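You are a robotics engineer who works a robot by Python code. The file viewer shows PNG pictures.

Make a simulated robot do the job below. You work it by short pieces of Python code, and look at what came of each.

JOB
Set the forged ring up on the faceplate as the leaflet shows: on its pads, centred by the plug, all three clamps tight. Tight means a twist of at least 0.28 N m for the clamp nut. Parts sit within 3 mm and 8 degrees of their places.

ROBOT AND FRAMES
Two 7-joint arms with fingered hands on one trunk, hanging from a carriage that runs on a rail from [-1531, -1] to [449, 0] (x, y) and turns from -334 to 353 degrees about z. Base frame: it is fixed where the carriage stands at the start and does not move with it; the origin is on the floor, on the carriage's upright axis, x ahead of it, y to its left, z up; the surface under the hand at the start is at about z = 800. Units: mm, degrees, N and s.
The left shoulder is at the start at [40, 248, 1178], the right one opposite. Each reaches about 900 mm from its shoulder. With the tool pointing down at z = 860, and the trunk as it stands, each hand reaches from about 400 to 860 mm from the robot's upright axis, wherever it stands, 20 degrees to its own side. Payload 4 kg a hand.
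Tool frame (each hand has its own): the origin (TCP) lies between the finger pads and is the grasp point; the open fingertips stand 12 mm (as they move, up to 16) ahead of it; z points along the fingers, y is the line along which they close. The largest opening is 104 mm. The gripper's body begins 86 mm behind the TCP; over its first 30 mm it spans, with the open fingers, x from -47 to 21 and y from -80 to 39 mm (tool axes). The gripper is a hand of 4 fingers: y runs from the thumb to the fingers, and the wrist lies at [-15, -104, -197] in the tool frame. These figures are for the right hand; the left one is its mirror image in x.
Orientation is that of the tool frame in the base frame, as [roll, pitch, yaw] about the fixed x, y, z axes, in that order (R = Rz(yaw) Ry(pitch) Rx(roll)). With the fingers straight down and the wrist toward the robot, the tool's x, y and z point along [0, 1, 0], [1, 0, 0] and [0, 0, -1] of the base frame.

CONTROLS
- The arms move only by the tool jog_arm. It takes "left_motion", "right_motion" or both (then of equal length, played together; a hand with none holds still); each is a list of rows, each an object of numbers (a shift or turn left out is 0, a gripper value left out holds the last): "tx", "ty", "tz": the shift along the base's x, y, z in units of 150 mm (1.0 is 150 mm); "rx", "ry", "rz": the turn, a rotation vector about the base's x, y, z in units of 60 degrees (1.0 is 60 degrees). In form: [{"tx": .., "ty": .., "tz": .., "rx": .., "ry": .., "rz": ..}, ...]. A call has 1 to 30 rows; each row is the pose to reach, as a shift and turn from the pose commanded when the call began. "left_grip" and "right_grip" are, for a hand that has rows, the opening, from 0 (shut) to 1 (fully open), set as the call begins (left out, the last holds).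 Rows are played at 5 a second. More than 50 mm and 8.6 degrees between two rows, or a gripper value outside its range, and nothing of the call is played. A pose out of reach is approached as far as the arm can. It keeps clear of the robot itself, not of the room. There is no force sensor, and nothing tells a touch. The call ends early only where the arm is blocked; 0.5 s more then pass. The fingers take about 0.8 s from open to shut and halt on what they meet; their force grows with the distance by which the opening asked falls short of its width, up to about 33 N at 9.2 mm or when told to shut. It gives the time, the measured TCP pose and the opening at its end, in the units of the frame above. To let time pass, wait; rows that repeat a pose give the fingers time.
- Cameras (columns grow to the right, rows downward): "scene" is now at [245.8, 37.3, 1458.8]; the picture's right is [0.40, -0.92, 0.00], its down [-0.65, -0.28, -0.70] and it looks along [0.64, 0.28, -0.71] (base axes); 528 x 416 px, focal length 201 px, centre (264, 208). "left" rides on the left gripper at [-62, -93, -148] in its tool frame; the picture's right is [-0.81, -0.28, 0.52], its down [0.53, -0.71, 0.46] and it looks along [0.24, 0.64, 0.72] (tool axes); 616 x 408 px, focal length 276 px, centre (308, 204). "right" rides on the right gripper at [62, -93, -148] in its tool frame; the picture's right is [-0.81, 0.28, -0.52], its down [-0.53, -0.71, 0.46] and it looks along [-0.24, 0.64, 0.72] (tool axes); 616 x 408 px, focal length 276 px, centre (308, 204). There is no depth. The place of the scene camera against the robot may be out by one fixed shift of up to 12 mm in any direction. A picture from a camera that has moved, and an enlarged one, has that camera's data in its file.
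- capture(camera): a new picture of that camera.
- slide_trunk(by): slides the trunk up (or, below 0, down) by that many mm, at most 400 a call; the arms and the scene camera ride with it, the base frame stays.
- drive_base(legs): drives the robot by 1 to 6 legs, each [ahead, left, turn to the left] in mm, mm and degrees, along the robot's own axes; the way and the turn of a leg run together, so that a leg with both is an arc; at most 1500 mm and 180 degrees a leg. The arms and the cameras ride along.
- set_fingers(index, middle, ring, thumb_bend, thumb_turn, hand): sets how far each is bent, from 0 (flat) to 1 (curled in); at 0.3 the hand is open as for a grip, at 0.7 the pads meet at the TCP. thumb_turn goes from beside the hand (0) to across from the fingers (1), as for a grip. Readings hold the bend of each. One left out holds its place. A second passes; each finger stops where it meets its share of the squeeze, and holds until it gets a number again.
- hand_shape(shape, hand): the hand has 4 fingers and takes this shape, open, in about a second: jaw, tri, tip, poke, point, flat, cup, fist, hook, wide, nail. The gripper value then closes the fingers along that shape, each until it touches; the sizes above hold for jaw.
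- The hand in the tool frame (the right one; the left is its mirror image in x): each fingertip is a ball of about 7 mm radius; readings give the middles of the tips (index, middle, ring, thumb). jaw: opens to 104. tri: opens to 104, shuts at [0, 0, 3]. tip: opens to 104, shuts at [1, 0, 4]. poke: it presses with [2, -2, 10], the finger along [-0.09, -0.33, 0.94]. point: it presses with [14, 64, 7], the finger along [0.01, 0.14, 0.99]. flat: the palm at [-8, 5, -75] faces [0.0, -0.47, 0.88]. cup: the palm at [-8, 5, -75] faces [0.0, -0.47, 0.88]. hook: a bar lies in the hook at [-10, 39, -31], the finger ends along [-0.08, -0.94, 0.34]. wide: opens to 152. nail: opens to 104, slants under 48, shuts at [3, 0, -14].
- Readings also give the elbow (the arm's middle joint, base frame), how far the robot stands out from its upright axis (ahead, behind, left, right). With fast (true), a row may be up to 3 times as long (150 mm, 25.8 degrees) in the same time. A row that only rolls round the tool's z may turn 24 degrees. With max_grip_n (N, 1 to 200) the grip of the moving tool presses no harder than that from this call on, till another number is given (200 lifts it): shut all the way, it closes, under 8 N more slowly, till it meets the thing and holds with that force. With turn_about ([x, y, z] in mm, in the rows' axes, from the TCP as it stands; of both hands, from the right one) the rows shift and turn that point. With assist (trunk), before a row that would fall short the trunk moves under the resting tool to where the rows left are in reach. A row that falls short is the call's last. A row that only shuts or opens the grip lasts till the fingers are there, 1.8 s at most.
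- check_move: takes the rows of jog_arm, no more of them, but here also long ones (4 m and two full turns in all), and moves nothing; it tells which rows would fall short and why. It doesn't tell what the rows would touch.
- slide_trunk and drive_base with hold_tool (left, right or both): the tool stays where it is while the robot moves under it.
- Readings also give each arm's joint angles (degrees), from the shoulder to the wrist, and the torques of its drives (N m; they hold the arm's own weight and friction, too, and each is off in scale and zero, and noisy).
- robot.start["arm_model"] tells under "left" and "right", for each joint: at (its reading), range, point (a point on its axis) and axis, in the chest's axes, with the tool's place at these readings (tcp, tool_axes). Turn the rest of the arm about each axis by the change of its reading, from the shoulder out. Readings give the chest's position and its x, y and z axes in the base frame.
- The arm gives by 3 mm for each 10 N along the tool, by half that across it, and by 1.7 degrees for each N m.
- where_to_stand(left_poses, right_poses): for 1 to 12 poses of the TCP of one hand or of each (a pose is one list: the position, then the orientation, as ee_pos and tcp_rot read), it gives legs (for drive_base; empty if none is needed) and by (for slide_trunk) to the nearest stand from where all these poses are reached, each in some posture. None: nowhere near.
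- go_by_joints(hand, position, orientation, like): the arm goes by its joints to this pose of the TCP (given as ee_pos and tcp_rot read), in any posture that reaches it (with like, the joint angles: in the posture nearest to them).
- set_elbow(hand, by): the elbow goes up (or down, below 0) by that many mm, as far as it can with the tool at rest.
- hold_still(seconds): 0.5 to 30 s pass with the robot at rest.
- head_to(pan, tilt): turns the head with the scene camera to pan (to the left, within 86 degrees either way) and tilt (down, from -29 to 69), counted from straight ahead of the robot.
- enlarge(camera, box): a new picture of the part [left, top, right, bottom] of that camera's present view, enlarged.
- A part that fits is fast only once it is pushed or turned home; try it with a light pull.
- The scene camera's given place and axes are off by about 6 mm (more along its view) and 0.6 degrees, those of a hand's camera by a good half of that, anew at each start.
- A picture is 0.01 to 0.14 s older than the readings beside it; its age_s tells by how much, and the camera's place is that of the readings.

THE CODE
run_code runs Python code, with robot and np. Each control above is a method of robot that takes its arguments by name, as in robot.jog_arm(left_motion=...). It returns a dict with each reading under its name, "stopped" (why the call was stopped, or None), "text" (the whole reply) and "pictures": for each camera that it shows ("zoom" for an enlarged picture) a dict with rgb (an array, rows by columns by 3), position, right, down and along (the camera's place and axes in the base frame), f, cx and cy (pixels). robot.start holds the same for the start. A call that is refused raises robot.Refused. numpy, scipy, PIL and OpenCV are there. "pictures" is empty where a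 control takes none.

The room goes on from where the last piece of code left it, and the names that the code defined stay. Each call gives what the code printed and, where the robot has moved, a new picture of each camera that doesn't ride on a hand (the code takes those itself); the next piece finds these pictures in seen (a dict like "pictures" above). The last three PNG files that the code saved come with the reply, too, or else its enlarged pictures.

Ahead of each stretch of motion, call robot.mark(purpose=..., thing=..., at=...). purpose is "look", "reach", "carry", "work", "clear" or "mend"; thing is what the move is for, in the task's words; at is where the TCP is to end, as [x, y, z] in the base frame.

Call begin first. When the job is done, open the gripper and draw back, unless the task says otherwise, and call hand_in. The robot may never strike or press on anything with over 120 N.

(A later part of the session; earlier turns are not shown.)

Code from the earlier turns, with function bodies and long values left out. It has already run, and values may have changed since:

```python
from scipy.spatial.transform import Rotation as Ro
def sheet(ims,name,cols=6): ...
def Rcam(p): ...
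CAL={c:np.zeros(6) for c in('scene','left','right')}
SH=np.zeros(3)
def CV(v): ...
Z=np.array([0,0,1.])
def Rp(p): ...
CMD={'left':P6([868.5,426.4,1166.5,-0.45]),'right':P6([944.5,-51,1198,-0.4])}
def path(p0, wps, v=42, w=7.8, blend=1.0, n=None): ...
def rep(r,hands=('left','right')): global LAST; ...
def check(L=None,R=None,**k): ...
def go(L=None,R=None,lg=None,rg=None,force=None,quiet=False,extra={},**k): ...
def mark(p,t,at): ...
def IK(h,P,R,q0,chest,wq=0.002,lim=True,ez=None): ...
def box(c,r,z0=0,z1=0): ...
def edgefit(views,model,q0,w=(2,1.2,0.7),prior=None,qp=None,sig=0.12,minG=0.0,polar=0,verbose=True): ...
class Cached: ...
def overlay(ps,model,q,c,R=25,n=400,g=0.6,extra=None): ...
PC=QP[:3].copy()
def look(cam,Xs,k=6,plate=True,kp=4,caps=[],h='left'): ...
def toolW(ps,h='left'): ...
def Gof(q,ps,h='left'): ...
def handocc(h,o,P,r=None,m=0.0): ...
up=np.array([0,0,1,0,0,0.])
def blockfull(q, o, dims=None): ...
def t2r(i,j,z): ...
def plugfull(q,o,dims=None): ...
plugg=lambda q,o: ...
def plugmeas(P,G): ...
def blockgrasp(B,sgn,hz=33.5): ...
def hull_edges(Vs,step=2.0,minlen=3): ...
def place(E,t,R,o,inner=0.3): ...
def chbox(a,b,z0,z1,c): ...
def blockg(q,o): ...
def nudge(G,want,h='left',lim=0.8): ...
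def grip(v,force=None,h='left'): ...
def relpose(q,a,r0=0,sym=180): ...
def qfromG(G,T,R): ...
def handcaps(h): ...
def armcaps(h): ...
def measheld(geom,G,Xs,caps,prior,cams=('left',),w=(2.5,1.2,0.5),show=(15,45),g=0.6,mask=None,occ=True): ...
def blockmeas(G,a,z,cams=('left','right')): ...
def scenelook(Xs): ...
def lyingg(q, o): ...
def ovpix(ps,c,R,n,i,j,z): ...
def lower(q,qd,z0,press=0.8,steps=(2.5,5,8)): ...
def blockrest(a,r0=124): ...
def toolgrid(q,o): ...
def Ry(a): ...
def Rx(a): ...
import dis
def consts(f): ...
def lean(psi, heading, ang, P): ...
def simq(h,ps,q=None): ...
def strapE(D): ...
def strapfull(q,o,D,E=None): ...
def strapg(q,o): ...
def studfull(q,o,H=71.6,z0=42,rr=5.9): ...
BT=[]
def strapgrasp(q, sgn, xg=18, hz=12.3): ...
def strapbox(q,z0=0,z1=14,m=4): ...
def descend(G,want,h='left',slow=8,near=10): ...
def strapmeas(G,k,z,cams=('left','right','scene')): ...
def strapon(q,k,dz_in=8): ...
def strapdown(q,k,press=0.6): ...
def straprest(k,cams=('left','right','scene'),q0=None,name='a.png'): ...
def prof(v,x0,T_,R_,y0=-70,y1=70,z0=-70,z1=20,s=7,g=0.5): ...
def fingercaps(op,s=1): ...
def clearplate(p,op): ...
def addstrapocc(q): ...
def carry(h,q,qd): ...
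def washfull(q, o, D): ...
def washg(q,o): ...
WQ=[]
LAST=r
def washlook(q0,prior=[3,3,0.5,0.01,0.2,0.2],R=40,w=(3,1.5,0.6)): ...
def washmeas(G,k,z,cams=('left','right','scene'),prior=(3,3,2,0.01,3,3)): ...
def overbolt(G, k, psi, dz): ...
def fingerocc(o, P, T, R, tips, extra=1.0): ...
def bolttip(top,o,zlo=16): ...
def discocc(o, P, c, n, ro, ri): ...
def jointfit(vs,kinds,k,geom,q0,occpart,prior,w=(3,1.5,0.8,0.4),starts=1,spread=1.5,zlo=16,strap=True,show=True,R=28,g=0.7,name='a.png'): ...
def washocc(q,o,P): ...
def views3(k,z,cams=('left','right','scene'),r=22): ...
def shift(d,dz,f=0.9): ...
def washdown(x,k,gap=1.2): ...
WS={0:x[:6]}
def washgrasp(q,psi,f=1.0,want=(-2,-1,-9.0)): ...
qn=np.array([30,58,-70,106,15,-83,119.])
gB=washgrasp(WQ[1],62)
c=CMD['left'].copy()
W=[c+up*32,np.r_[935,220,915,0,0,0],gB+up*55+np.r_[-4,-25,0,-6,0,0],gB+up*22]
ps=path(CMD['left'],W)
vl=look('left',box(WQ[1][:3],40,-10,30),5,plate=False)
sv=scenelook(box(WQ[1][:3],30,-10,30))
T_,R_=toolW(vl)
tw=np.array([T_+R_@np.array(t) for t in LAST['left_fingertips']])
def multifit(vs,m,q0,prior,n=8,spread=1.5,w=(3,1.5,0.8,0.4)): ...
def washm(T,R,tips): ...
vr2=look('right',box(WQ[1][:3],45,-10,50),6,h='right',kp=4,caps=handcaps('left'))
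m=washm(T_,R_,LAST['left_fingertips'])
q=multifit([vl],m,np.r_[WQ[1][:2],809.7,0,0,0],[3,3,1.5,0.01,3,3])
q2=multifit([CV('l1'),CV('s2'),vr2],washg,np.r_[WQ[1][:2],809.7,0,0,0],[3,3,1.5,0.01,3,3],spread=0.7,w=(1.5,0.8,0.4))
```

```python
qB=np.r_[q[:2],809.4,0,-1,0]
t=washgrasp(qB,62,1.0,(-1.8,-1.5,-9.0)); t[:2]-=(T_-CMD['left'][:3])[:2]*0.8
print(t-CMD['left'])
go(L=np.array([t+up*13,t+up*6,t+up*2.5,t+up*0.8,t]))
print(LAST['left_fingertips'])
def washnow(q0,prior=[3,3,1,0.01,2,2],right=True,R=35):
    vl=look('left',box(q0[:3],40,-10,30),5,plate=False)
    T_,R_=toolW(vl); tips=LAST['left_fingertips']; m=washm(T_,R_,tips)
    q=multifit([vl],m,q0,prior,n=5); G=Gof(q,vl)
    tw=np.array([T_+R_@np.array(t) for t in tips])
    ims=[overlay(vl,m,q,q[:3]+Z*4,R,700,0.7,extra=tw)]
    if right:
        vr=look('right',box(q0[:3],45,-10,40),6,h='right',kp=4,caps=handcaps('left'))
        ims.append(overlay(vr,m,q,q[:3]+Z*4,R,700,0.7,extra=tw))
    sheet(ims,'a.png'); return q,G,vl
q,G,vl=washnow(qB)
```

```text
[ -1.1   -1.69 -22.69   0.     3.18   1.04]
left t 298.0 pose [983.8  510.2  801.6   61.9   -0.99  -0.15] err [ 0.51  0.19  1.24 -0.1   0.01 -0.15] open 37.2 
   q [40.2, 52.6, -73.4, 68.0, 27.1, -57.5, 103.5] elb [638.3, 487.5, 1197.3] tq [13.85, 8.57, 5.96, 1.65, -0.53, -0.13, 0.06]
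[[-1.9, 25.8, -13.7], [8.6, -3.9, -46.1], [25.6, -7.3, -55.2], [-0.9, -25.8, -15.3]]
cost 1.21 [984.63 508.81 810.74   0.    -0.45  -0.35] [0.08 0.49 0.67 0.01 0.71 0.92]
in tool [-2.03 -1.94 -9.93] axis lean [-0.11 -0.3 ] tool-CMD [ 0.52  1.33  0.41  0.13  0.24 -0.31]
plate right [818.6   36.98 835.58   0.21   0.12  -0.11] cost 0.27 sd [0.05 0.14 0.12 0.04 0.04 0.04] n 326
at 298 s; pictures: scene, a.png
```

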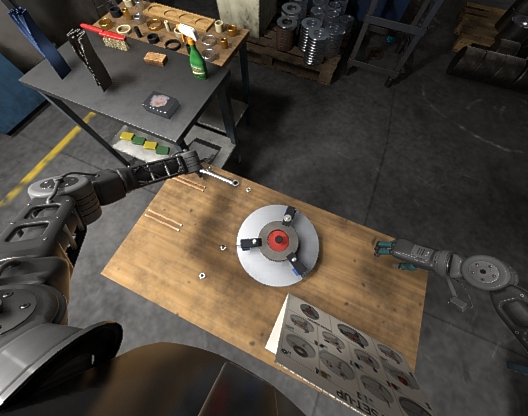

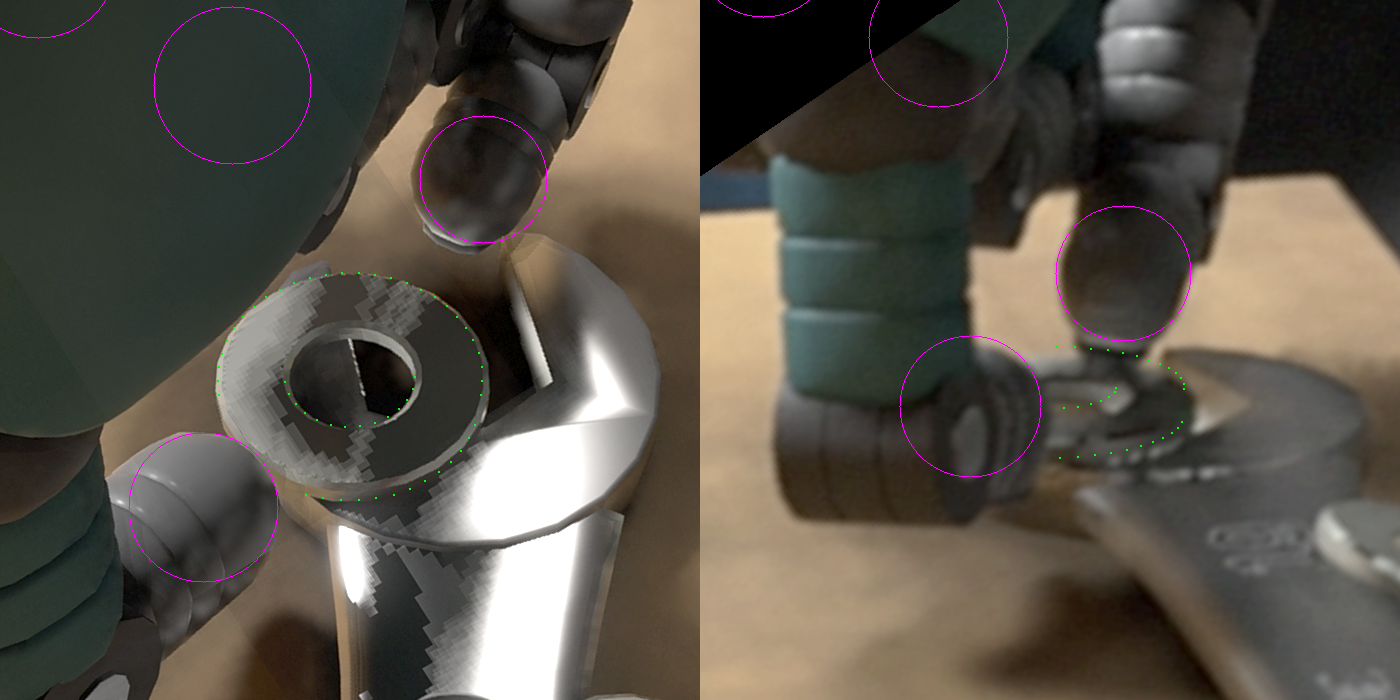

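```python
grip(0,5)
go(L=np.array([t+up*8,t+up*16]))
print(LAST['left_fingertips'])
q,G,vl=washnow(np.r_[q[:2],809.4+16,0,0,0],[3,3,2,0.01,8,8])
```

```text
left t 299.5 pose [983.9  510.7  800.    61.9   -0.99  -0.15] err [ 0.61  0.69 -0.36 -0.1   0.01 -0.15] open 21.7 
   q [40.2, 52.7, -73.4, 68.1, 27.1, -57.6, 103.6] elb [636.4, 489.0, 1195.5] tq [13.16, 9.08, 5.49, 1.47, -0.33, -0.04, -0.04]
[[-3.4, 18.5, -13.9], [9.6, -3.7, -52.4], [24.6, -7.8, -59.1], [-3.4, -20.4, -14.7]]
left t 300.3 pose [983.4  510.3  816.6   61.9   -0.99  -0.15] err [ 0.11  0.29  0.24 -0.1   0.01 -0.15] open 21.1 
   q [40.6, 54.7, -72.7, 71.4, 27.7, -59.5, 103.1] elb [631.4, 493.4, 1207.8] tq [13.47, 8.26, 6.64, 1.37, -0.57, -0.06, -0.01]
[[-2.5, 17.5, -13.5], [8.6, -2.5, -57.0], [24.8, -5.2, -64.4], [-3.0, -19.9, -14.0]]
cost 0.45 [984.86 507.73 825.66  -0.     0.24   0.82] [0.09 0.8  1.08 0.01 1.03 1.32]
in tool [-2.87 -2.74 -9.84] axis lean [-1.46 -0.3 ] tool-CMD [ 0.37  1.36 -0.6   0.08  0.29 -0.33]
plate right [818.58  37.02 835.57   0.21   0.13  -0.11] cost 0.27 sd [0.05 0.14 0.12 0.04 0.04 0.04] n 326
at 300 s; pictures: scene, a.png
```

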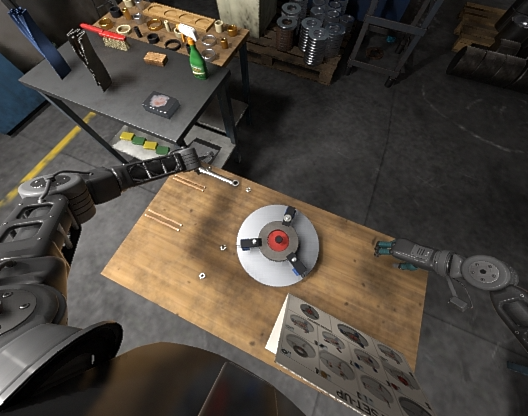

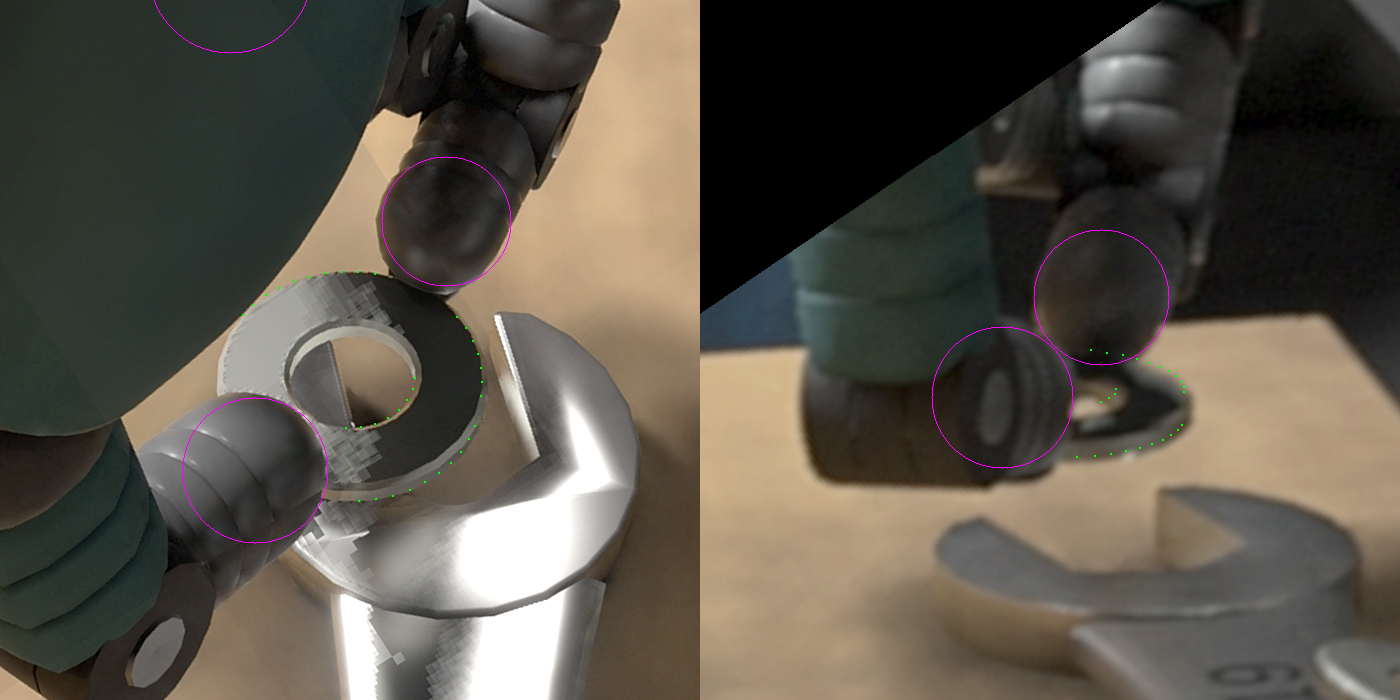

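```python
def campose(p,h='right'):
    R=Rp(p); s=1 if h=='right' else -1
    return dict(position=p[:3]+R@np.array([62*s,-93,-148]),right=R@np.array([-0.81,0.28*s,-0.52*s]),down=R@np.array([-0.53*s,-0.71,0.46]),along=R@np.array([-0.24*s,0.64,0.72]),f=276,cx=308,cy=204)
def uvs(p,X):
    c=campose(p); d=X-c['position']; z=d@c['along']
    return np.c_[308+276*(d@c['right'])/z,204+276*(d@c['down'])/z]
X=np.array([b+Z*z for b in BT for z in (0,45)])
for p in ([885,-300,965,75,0,0],[885,-300,965,90,0,0],[885,-300,965,100,0,0],[885,-290,975,85,12,0],[885,-280,985,85,15,0]):
    p=np.array(p,float); print(p,campose(p)['position'].round(0),uvs(p,X).round(0).tolist())
```

```text
[ 885. -300.  965.   75.    0.    0.] [ 801. -374. 1113.] [[314.0, 67.0], [331.0, 40.0], [241.0, -8.0], [253.0, -42.0], [216.0, 43.0], [228.0, 6.0]]
[ 885. -300.  965.   90.    0.    0.] [ 823. -393. 1113.] [[359.0, 101.0], [379.0, 79.0], [306.0, 31.0], [321.0, 4.0], [273.0, 66.0], [289.0, 35.0]]
[ 885. -300.  965.  100.    0.    0.] [ 840. -402. 1113.] [[385.0, 126.0], [407.0, 106.0], [342.0, 57.0], [359.0, 34.0], [305.0, 84.0], [323.0, 56.0]]
[ 885. -290.  975.   85.   12.    0.] [ 815. -406. 1102.] [[315.0, 132.0], [331.0, 111.0], [257.0, 73.0], [269.0, 49.0], [231.0, 105.0], [245.0, 76.0]]
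[ 885. -280.  985.   85.   15.    0.] [ 815. -403. 1105.] [[306.0, 147.0], [321.0, 127.0], [248.0, 90.0], [260.0, 68.0], [221.0, 122.0], [235.0, 94.0]]
at 300 s; pictures: none, as the robot has not moved
```

```python
k=2
G=(np.array([-2.3,-2.0,-8.5]),G[1])
h=overbolt(G,k,12,7.5)
c=CMD['left'].copy()
W=[c+up*25,np.r_[880,230,922,38,h[4:]],np.r_[790,0,920,15,h[4:]],h+up*4,h]
RT=np.array([885,-300,965,92,0,0.])
check(L=W,R=[RT])
mark('carry','second washer',(h-up*22)[:3])
go(L=W,R=[RT],v=38)
cams=('left','right')
vs=views3(k,BT[k][2]+7.5,cams)
x=jointfit(vs,list(cams),k,washg,np.r_[BT[k]+Z*7.5,0,0,0],washocc,[3,3,3,0.01,4,4],starts=6)
```

```text
{'left': 17, 'right': 17} every row is in reach
left fingertips at the last pose, as now bent (base frame): [[795.0, -35.0, 920.0], [772.0, -27.0, 963.0], [767.0, -11.0, 969.0], [758.0, -43.0, 920.0]]
right fingertips at the last pose, as now bent (base frame): [[874.0, -271.0, 960.0], [891.0, -272.0, 960.0], [909.0, -306.0, 1020.0], [885.0, -330.0, 961.0]]
left t 304.5 pose [778.1  -34.7  906.6   12.    -1.33   0.02] err [ 0.89  2.02  0.52 -0.    0.16  0.04] open 21.1 
   q [40.8, 17.6, -93.6, 112.3, 3.9, -100.8, 104.6] elb [691.9, 314.8, 1119.9] tq [10.41, -2.29, 5.56, 5.68, -0.64, -0.09, 0.09]
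right t 304.5 pose [ 885.1 -299.6  963.9   92.    -0.    -0. ] err [ 0.1  0.4 -1.1  0.  -0.  -0. ] open 43.9 
   q [47.9, 67.7, -69.4, 97.3, 110.3, -60.8, -78.5] elb [595.2, -539.7, 1267.1] tq [12.1, 7.38, 8.43, 2.59, 0.69, 0.24, 0.13]
Traceback (most recent call last):
  File "code179", line 8, in views3
    if cam=='left': vs.append(look('left',Xs,5,kp=3,caps=caps))
                              ~~~~^^^^^^^^^^^^^^^^^^^^^^^^^^^^
  File "code35", line 14, in look
    p=snap(cam);zs=cover(cam,p,Xs,k) if len(Xs) else []
                   ~~~~~^^^^^^^^^^^^
  File "code63", line 34, in cover
    Xs=np.array(Xs);pc=cor(p,cam);Xs=Xs[(Xs-pc['position'])@pc['along']>20]
                       ~~~^^^^^^^
  File "code14", line 3, in cor
    o,R=campose(p,cam,vd=vd);q=dict(p);q.update(position=o,right=R[:,0],down=R[:,1],along=R[:,2]);return q
        ~~~~~~~^^^^^^^^^^^^^
TypeError: campose() got an unexpected keyword argument 'vd'
at 305 s; pictures: scene
```

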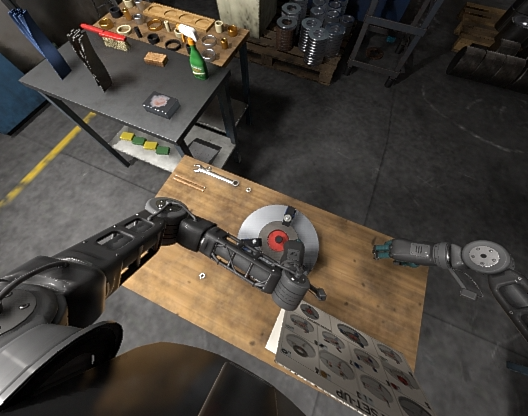

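```python
import linecache,re
hits=[]
for fn,e in list(linecache.cache.items()):
    if fn.startswith('code') and len(e)==4:
        s=''.join(e[2])
        if 'def campose' in s: hits.append(fn)
print(hits)
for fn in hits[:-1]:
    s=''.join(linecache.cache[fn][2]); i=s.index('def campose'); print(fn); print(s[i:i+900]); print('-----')
```

```text
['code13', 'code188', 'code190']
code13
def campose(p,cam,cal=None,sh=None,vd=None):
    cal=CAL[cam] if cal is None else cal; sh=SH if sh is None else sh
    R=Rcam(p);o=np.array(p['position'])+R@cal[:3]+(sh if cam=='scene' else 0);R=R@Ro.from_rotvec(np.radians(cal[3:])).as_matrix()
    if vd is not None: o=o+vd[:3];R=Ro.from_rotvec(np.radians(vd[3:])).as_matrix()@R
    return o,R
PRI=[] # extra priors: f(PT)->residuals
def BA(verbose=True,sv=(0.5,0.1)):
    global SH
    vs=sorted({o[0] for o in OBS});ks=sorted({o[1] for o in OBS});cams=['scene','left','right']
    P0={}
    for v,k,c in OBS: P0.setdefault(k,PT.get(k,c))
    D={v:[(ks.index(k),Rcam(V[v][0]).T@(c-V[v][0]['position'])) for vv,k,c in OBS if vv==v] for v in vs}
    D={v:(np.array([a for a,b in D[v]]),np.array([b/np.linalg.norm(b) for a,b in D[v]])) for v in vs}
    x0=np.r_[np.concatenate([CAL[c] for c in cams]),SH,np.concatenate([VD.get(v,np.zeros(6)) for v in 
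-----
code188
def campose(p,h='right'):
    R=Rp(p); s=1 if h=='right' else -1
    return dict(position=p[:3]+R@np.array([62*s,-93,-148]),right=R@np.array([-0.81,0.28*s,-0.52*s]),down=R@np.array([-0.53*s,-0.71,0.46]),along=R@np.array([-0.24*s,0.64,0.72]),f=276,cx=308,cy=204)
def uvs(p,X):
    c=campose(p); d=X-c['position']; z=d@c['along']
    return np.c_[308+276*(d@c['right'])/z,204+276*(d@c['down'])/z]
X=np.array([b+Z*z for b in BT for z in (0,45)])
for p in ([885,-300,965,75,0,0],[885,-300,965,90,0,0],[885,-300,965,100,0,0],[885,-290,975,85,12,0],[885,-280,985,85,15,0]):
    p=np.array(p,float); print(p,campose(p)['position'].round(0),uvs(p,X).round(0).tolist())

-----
at 305 s; pictures: none, as the robot has not moved
```

```python
def campose(p,cam,cal=None,sh=None,vd=None):
    cal=CAL[cam] if cal is None else cal; sh=SH if sh is None else sh
    R=Rcam(p);o=np.array(p['position'])+R@cal[:3]+(sh if cam=='scene' else 0);R=R@Ro.from_rotvec(np.radians(cal[3:])).as_matrix()
    if vd is not None: o=o+vd[:3];R=Ro.from_rotvec(np.radians(vd[3:])).as_matrix()@R
    return o,R
import ast,types
def assigned(src):
    out=set()
    for n in ast.parse(src).body:
        if isinstance(n,(ast.FunctionDef,ast.ClassDef)): out.add(n.name)
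        else:
            for m_ in ast.walk(n):
                if isinstance(m_,ast.Name) and isinstance(m_.ctx,ast.Store): out.add(m_.id)
    return out
new=set()
for fn,e_ in linecache.cache.items():
    if re.fullmatch(r'code\d+',fn) and int(fn[4:])>=121: 
        try: new|=assigned(''.join(e_[2]))
        except Exception: pass
def globs(co):
    o={i.argval for i in dis.get_instructions(co) if i.opname=='LOAD_GLOBAL'}
    for k_ in co.co_consts:
        if hasattr(k_,'co_code'): o|=globs(k_)
    return o
for n_,f_ in list(globals().items()):
    fs=[f_] if isinstance(f_,types.FunctionType) else ([v for v in vars(f_).values() if isinstance(v,types.FunctionType)] if isinstance(f_,type) else [])
    for g_ in fs:
        fn=g_.__code__.co_filename
        if re.fullmatch(r'code\d+',fn) and int(fn[4:])<121:
            bad=globs(g_.__code__)&new
            if bad: print(n_,fn,bad)
cams=('left','right')
vs=views3(k,BT[k][2]+7.5,cams)
x=jointfit(vs,list(cams),k,washg,np.r_[BT[k]+Z*7.5,0,0,0],washocc,[3,3,3,0.01,4,4],starts=6)
```

```text
BA code13 {'campose'}
cor code14 {'campose'}
toolpose code24 {'LAST'}
handocc code74 {'LAST'}
tipsW code32 {'LAST'}
selfloc code61 {'LAST'}
HE code45 {'campose'}
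boltpre code46 {'LAST'}
inhand code47 {'LAST'}
setpad code76 {'q', 'G'}
armcaps code106 {'LAST'}
lower code113 {'carry'}
cost 0.58 part [779.77 -37.18 915.42   0.     1.56   2.87] bolt [775.59 -39.55] offs [-0.2 -0.2  0.4  0.1  0.1 -0. ] part-bolt [4.18 2.37 8.28]
at 305 s; pictures: a.png
```

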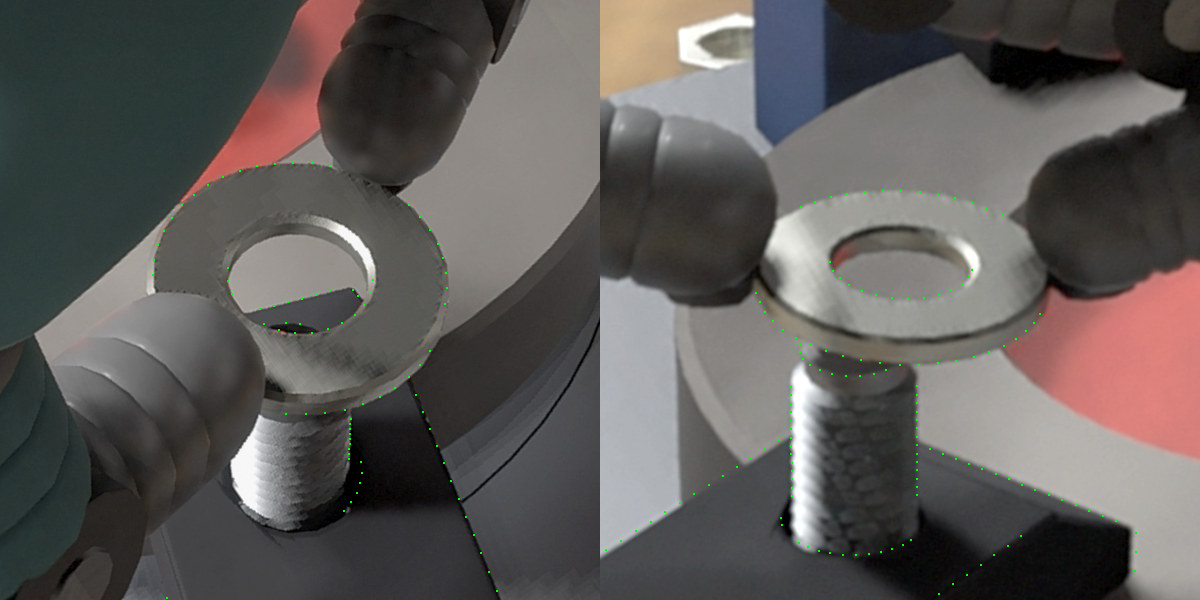

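```python
def align(x,k,geom,occ,ztop,cams,f=0.85,prior=[2,2,2,0.01,3,3],rot=False,**kw):
    t=shift(x[6:8]-x[:2],BT[k][2]+ztop-x[2],f); c=CMD['left'].copy()
    m1=t.copy(); m1[2]=c[2]+0.4*(t[2]-c[2])
    go(L=np.array([m1,t]))
    vs=views3(k,BT[k][2]+ztop,cams)
    return jointfit(vs,list(cams),k,geom,np.r_[x[6:8],BT[k][2]+ztop,x[3:6]],occ,prior,starts=5,spread=1,**kw)
x=align(x,k,washg,washocc,4.2,cams)
```

```text
left t 305.5 pose [774.4  -37.4  902.2   12.    -1.43   0.  ] err [ 0.74  1.33  0.2  -0.    0.06  0.02] open 21.1 
   q [40.2, 17.1, -94.0, 111.7, 3.2, -100.7, 105.0] elb [689.9, 310.8, 1117.8] tq [10.29, -2.53, 4.97, 5.6, -0.72, -0.08, 0.07]
cost 0.58 part [775.25 -40.16 910.92  -0.     1.43   3.08] bolt [775.57 -39.6 ] offs [-0.2 -0.1  0.6  0.2  0.1 -0.1] part-bolt [-0.31 -0.55  3.77]
at 306 s; pictures: scene, a.png
```

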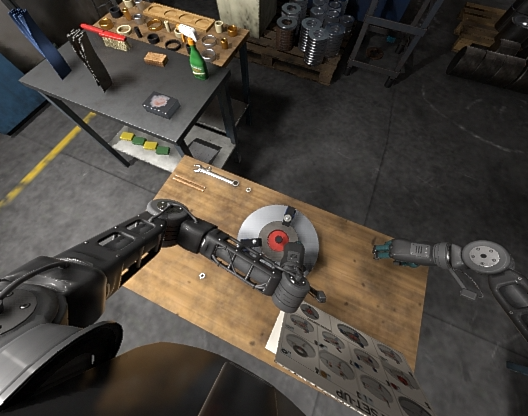

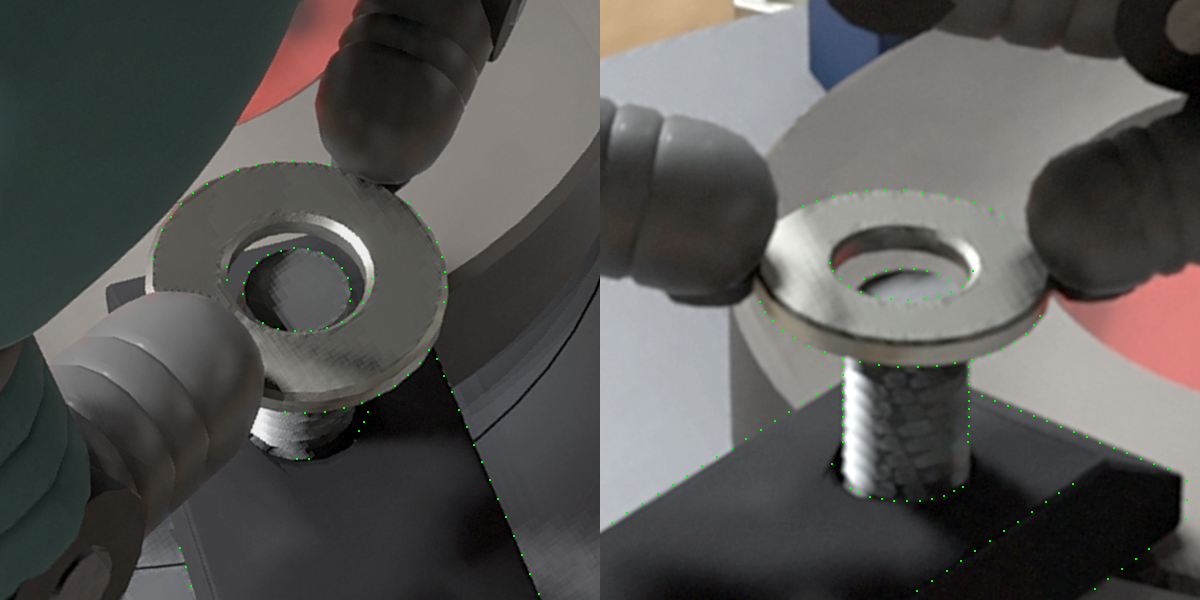

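```python
d=washdown(x,k,1.5)
vs=views3(k,x[2]-d,cams)
x=jointfit(vs,list(cams),k,washg,np.r_[x[6:8],x[2]-d,0,x[4:6]],washocc,[2,2,2,0.01,3,3],starts=4,spread=1,name='b.png')
if x[2]<PC[2]+62 and x[2]>PC[2]+55:
    mark('clear','second washer',(CMD['left']+up*40)[:3])
    grip(38/104,200)
    vs=views3(k,PC[2]+57,cams)
    x=jointfit(vs,list(cams),k,washg,np.r_[x[6:8],PC[2]+57,0,0,0],washocc,[2,2,2,0.01,3,3],starts=3,spread=1)
    BT[k][:2]=x[6:8]; WS[k]=x[:6]
```

```text
left t 307.1 pose [774.2  -37.1  883.9   11.9   -1.43   0.  ] err [ 0.54  1.63 -0.61 -0.1   0.06  0.02] open 21.1 
   q [39.0, 17.0, -94.8, 109.3, 1.9, -98.5, 105.6] elb [683.5, 313.3, 1111.7] tq [9.15, -3.6, 4.8, 5.47, -0.64, -0.05, 0.15]
cost 0.60 part [775.42 -39.51 892.93  -0.    -0.62   5.64] bolt [775.29 -39.37] offs [-0.2 -0.   0.3  0.1  0.2 -0.1] part-bolt [  0.13  -0.15 -14.21]
left t 308.4 pose [774.1  -37.1  884.    12.    -1.43   0.  ] err [ 0.44  1.63 -0.51 -0.    0.06  0.02] open 37.9 
   q [39.0, 17.0, -94.8, 109.3, 1.9, -98.5, 105.6] elb [683.5, 313.3, 1111.7] tq [10.25, -2.9, 4.99, 5.47, -0.64, -0.17, 0.05]
[[-0.7, 26.2, -13.8], [8.9, -4.2, -48.6], [25.1, -7.1, -56.5], [-1.1, -27.0, -14.7]]
cost 0.64 part [775.37 -39.7  892.3    0.    -1.92   2.62] bolt [775.54 -39.65] offs [-0.2 -0.1  0.6  0.1  0.2 -0. ] part-bolt [ -0.16  -0.04 -14.85]
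at 308 s; pictures: scene, b.png, a.png
```

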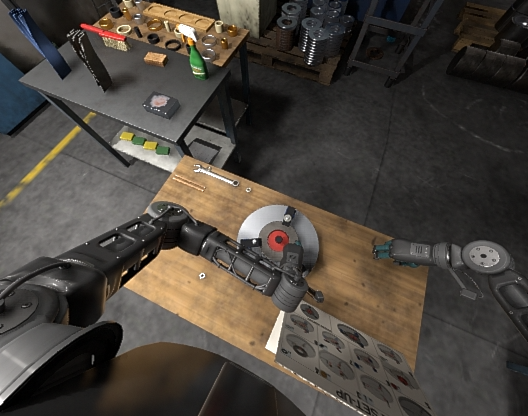

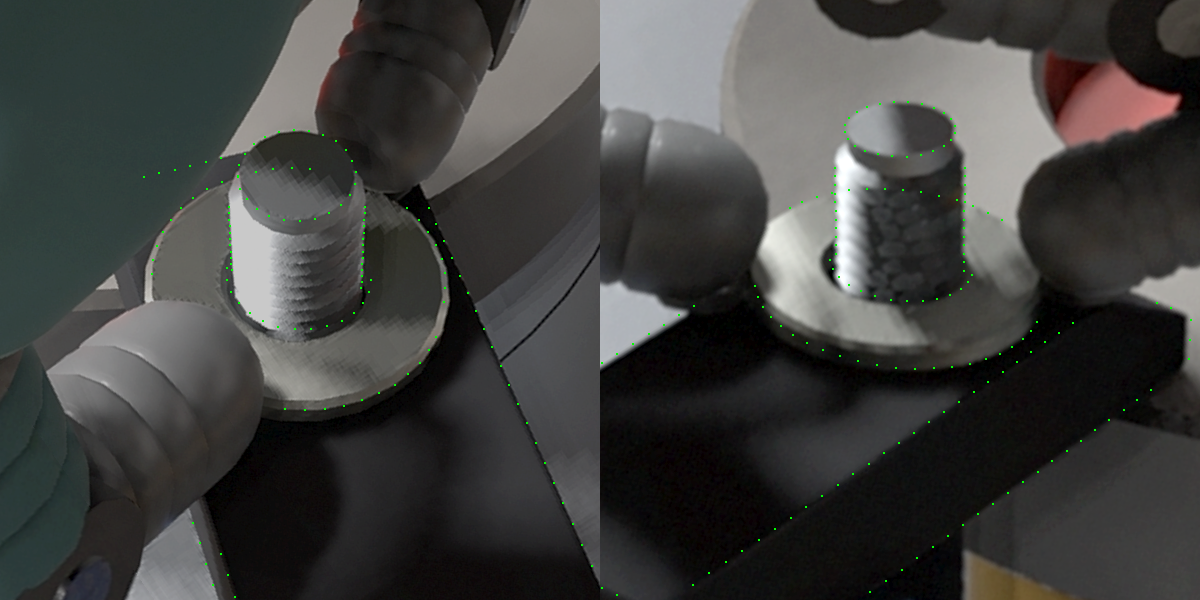

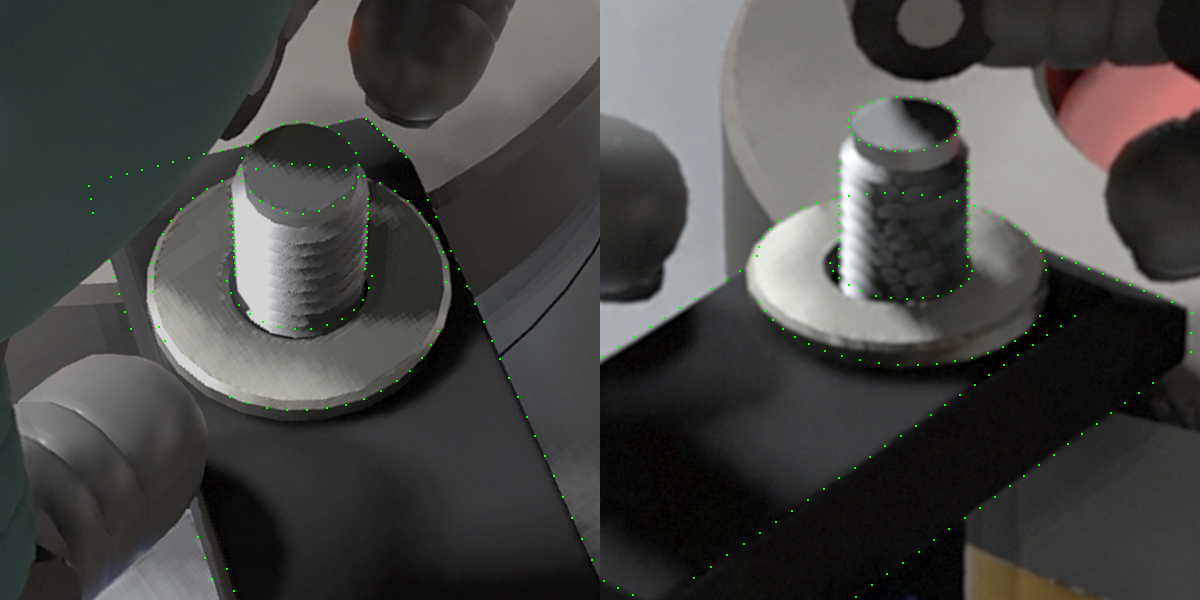

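```python
Xs=box(WQ[2][:3],30,-10,12)
sv=scenelook(Xs); vr2=look('right',Xs,6,h='right',kp=4,caps=handcaps('left'))
qC_=multifit([sv,vr2],washg,WQ[2],[2,2,1.5,0.01,4,4],spread=0.8,w=(2,1.2,0.6,0.4))
qC2=multifit([CV('l1'),CV('s2'),sv,vr2],washg,WQ[2],[2,2,1.5,0.01,4,4],spread=0.8,w=(2,1.2,0.6,0.4))
sheet([overlay(v,washg,qC2,qC_[:3],30,400,0.8) for v in (CV('l1'),sv,vr2)],'a.png')
gW=washgrasp(qC2,82,1.0,(-2.2,-1.5,-8.8)); print(gW)
c=CMD['left'].copy()
pre=gW+up*100; pre[:3]+=-Rp(gW)[:,2]*24
W=[c+up*36,np.r_[860,150,925,35,0,4],pre+np.r_[-30,-60,8,-10,0,-4],pre]
check(L=W)
ps=path(CMD['left'],W)
chest=np.array(LAST['chest position'])
print(np.c_[ps,simq('left',ps)].round(0)[::2])
print(IK('left',gW[:3],Rp(gW),qn,chest-Z*100))
```

```text
plate scene [819.54  36.15 833.84   0.2    0.01   0.01] cost 0.14 sd [0.36 0.17 0.62 0.15 0.15 0.15] n 101
plate right [816.34  37.06 836.47   0.3    0.15  -0.  ] cost 0.43 sd [0.09 0.24 0.19 0.05 0.05 0.04] n 271
cost 0.07 [1016.35  465.33  805.74   -0.     -2.17   22.68] [0.21 0.33 0.22 0.01 0.69 0.74]
cost 0.06 [1016.02  464.42  806.08   -0.     -1.92   22.62] [0.13 0.15 0.17 0.01 0.59 0.56]
[1010.8   465.94  798.66   82.     -1.92   22.62]
{'left': 17} every row is in reach
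left fingertips at the last pose, as now bent (base frame): [[1030.0, 493.0, 931.0], [1030.0, 466.0, 969.0], [1018.0, 466.0, 982.0], [1023.0, 441.0, 936.0]]
[[ 774.  -39.  895.   12.   -1.   -0.   39.   16.  -94.  110.    2. -100.  105.    0.  684.  311. 1114.]
 [ 792.    1.  921.   17.   -1.    1.   41.   22.  -90.  116.    6. -103.  105.    0.  687.  342. 1126.]
 [ 825.   74.  923.   26.   -1.    2.   41.   31.  -85.  118.   11. -102.  106.    0.  677.  392. 1143.]
 [ 859.  146.  925.   35.   -0.    4.   41.   39.  -79.  117.   16. -101.  106.    0.  665.  432. 1163.]
 [ 894.  218.  926.   45.   -1.    8.   42.   45.  -73.  111.   25.  -99.  105.    0.  658.  457. 1182.]
 [ 930.  289.  927.   55.   -1.   12.   44.   47.  -68.  101.   32.  -99.  102.    0.  660.  467. 1196.]
 [ 966.  360.  928.   65.   -2.   16.   48.   46.  -65.   87.   36.  -99.   98.    0.  674.  462. 1206.]
 [1002.  431.  925.   76.   -2.   20.   53.   40.  -65.   64.   37.  -99.   91.    0.  705.  435. 1213.]
 [1020.  467.  921.   82.   -2.   23.   58.   33.  -66.   45.   36.  -96.   87.    0.  733.  402. 1220.]]
(array([ 55.98,  32.64, -66.76,  45.04,  35.88, -94.59,  88.3 ]), np.float64(0.0025010314847089756), array([ 728.33,  401.22, 1111.18]))
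at 308 s; pictures: scene, a.png
```

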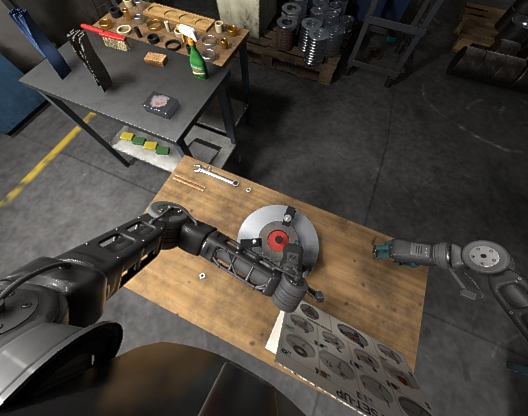

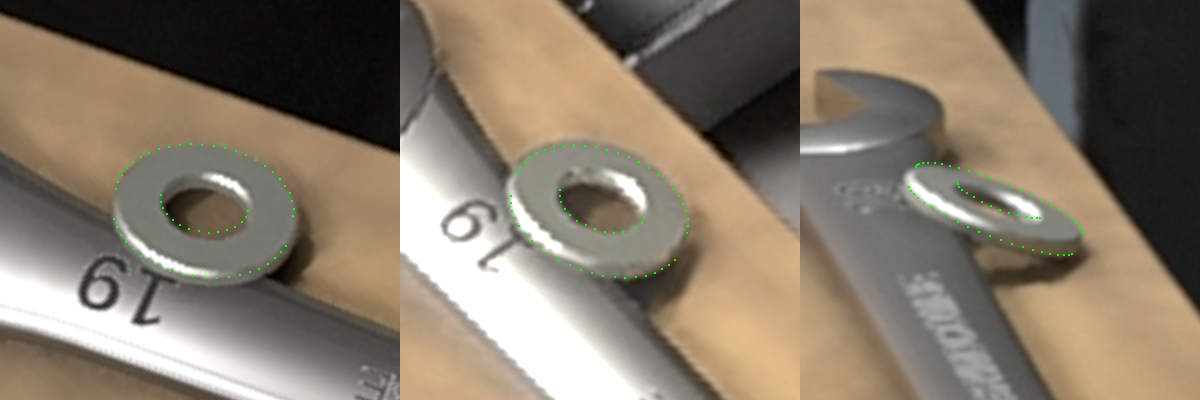

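```python
qC2[4]=-1.5; qC2[5]=22
gW=washgrasp(qC2,84,1.0,(-2.2,-1.5,-8.8))
pre=gW+up*80; pre[:3]+=-Rp(gW)[:,2]*24
W=[c+up*36,np.r_[860,150,925,35,0,4],pre+np.r_[-30,-60,10,-10,0,-4],pre]
check(L=W)
mark('reach','third washer',gW[:3])
go(L=W,lg=37/104)
z0=LAST['chest position'][2]
LAST=robot.slide_trunk(by=-80,hold_tool='right'); print(LAST['stopped'],LAST['chest position'],z0)
CMD['left'][2]-=80
rep(LAST)
q,G,vl=washnow(qC2,[3,3,1,0.01,2,2])
```

```text
{'left': 17} every row is in reach
left fingertips at the last pose, as now bent (base frame): [[1028.0, 493.0, 912.0], [1029.0, 465.0, 949.0], [1017.0, 464.0, 962.0], [1024.0, 440.0, 916.0]]
left t 312.2 pose [1019.5   466.8   901.8    84.23   -1.88   22.12] err [-0.32  0.26  0.92  0.23 -0.38  0.12] open 37.9 
   q [57.0, 31.1, -66.1, 41.1, 34.9, -94.5, 88.8] elb [738.3, 389.8, 1213.9] tq [18.77, 4.56, 3.58, 2.19, -0.58, -0.39, 0.13]
None [442.2, 0.5, 1282.3] 1361.4
left t 314.1 pose [1019.4   466.4   821.     83.99   -1.61   22.01] err [-0.42 -0.14  0.12 -0.01 -0.11  0.01] open 37.9 
   q [57.4, 31.3, -67.6, 41.1, 35.9, -94.0, 89.2] elb [736.9, 387.7, 1136.7] tq [19.41, 3.77, 3.99, 1.92, -0.55, -0.34, 0.01]
right t 314.1 pose [ 884.7 -299.6  964.3   92.    -0.    -0. ] err [-0.3  0.4 -0.7  0.  -0.  -0. ] open 43.9 
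   q [54.3, 72.3, -66.8, 103.9, 112.6, -66.8, -72.1] elb [587.0, -549.3, 1220.5] tq [11.01, 6.08, 8.57, 2.11, 0.65, 0.3, 0.07]
cost 0.98 [1013.2   464.1   806.05   -0.     -2.31   20.59] [0.57 0.52 0.81 0.01 0.91 1.06]
in tool [-0.39 -4.28 16.14] axis lean [1.3  0.87] tool-CMD [-0.6   2.21  0.04  0.17  0.21 -0.2 ]
plate right [816.28  37.19 836.32   0.29   0.18  -0.01] cost 0.42 sd [0.09 0.24 0.19 0.05 0.05 0.04] n 278
at 314 s; pictures: scene, a.png
```

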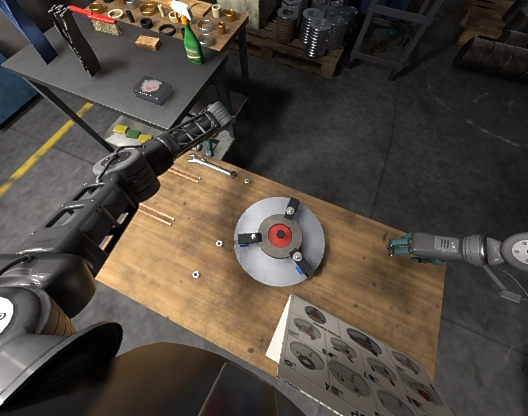

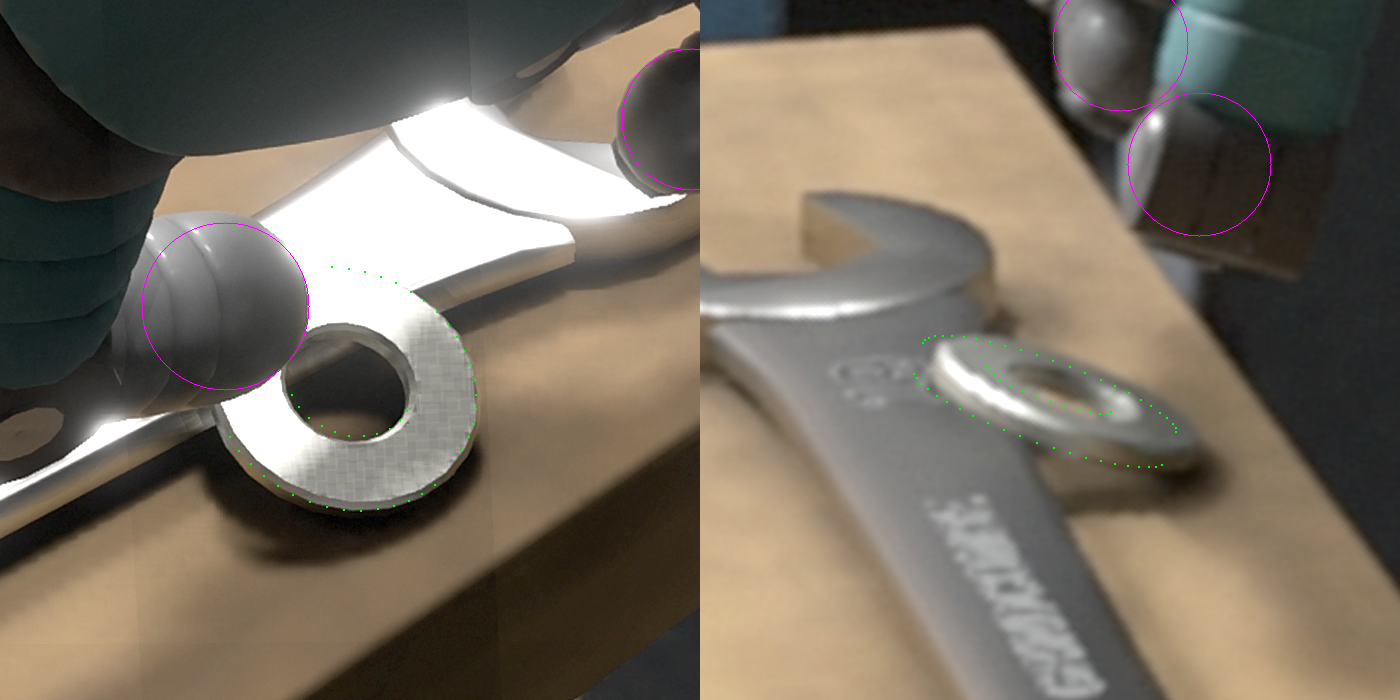

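```python
t=descend((G[0]+[0.1,-0.2,-0.4],),[-2.2,-1.8,-9.0]); zt=Rp(t)[:,2]; b=np.r_[-zt,0,0,0]
print(t-CMD['left'])
go(L=np.array([t+b*14,t+b*6,t+b*2.5,t+b*0.8,t]))
print(LAST['left_fingertips'])
q,G,vl=washnow(q,[3,3,1.5,0.01,2,2])
```

```text
[-11.27  -3.09 -22.05   0.     0.     0.  ]
left t 315.5 pose [1009.8   464.6   799.4    84.11   -1.28   21.86] err [ 1.25  1.15  0.57  0.11  0.22 -0.14] open 37.9 
   q [55.0, 31.2, -67.4, 41.7, 35.5, -92.7, 90.9] elb [732.3, 391.5, 1127.4] tq [18.49, 3.66, 3.88, 1.7, -0.43, -0.24, 0.01]
[[-1.9, 26.1, -13.2], [9.3, -4.2, -46.9], [25.4, -6.6, -55.0], [-1.1, -27.0, -14.7]]
cost 1.29 [1014.5   463.72  805.91   -0.      1.98   18.4 ] [0.49 0.48 0.61 0.01 0.79 0.88]
in tool [-2.22 -1.66 -8.24] axis lean [ 3.04 -3.54] tool-CMD [ 0.99  1.98  0.15  0.09  0.21 -0.19]
plate right [816.31  37.26 836.35   0.31   0.2   -0.03] cost 0.44 sd [0.09 0.24 0.19 0.05 0.04 0.04] n 280
at 315 s; pictures: scene, a.png
```

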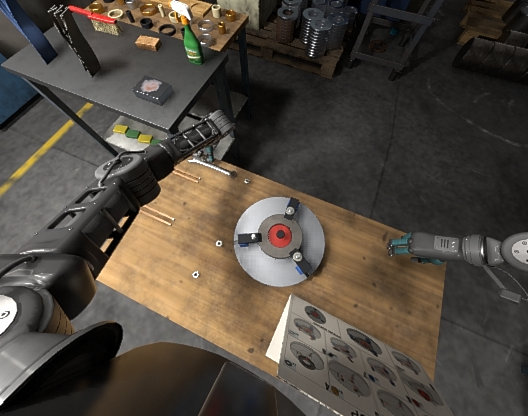

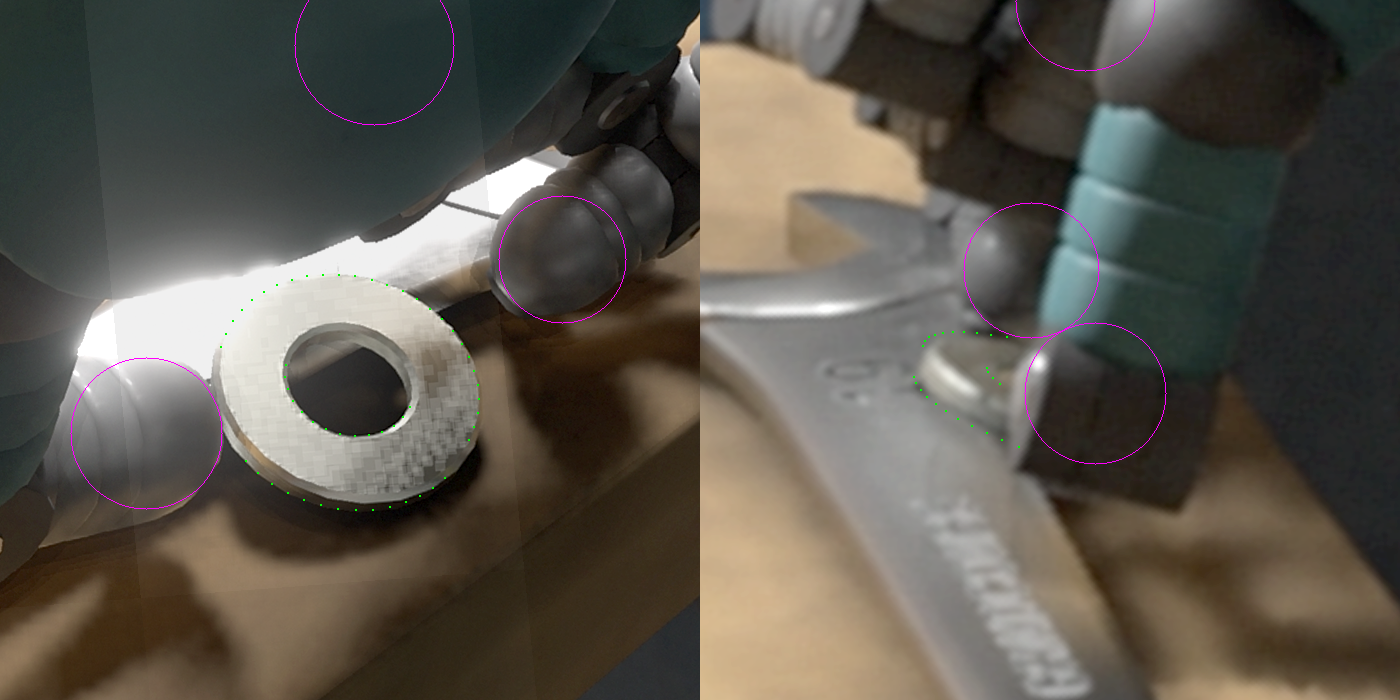

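```python
grip(0,5)
go(L=np.array([t+b*3+up*5,t+b*5+up*11.5]))
print(LAST['left_fingertips'])
q1=q.copy(); q1[:3]+=(b*5+up*11.5)[:3]; q1[4:6]=(-1.5,22)
q,G,vl=washnow(q1,[3,3,2,0.01,8,8])
```

```text
left t 316.6 pose [1009.3   464.4   798.9    84.12   -1.4    21.77] err [ 0.75  0.95  0.07  0.12  0.1  -0.23] open 23.2 
   q [54.9, 31.3, -67.4, 41.8, 35.5, -92.7, 90.9] elb [731.8, 386.9, 1122.9] tq [18.38, 4.37, 3.87, 2.0, -0.53, -0.34, 0.08]
[[-2.8, 17.3, -14.1], [9.4, -3.5, -50.0], [25.1, -6.2, -58.3], [-1.7, -21.2, -16.0]]
left t 317.5 pose [1010.8   464.    815.2    84.12   -1.4    21.77] err [ 0.38  0.42  0.23  0.12  0.1  -0.23] open 21.2 
   q [55.6, 32.7, -66.8, 44.6, 35.6, -94.9, 90.8] elb [730.9, 395.3, 1126.4] tq [19.25, 3.89, 4.78, 1.72, -0.5, -0.37, 0.01]
[[-3.0, 18.1, -14.0], [8.6, -4.3, -57.5], [25.2, -6.3, -64.3], [-2.1, -19.7, -15.4]]
cost 0.72 [1018.02  463.49  823.67   -0.     -1.52   20.59] [0.61 0.67 0.8  0.01 1.02 1.18]
in tool [-3.48 -2.01 -9.77] axis lean [1.27 0.05] tool-CMD [ 0.93  2.05  0.8   0.21  0.17 -0.15]
plate right [816.29  37.19 836.43   0.31   0.2   -0.02] cost 0.39 sd [0.09 0.24 0.19 0.05 0.04 0.04] n 278
at 317 s; pictures: scene, a.png
```

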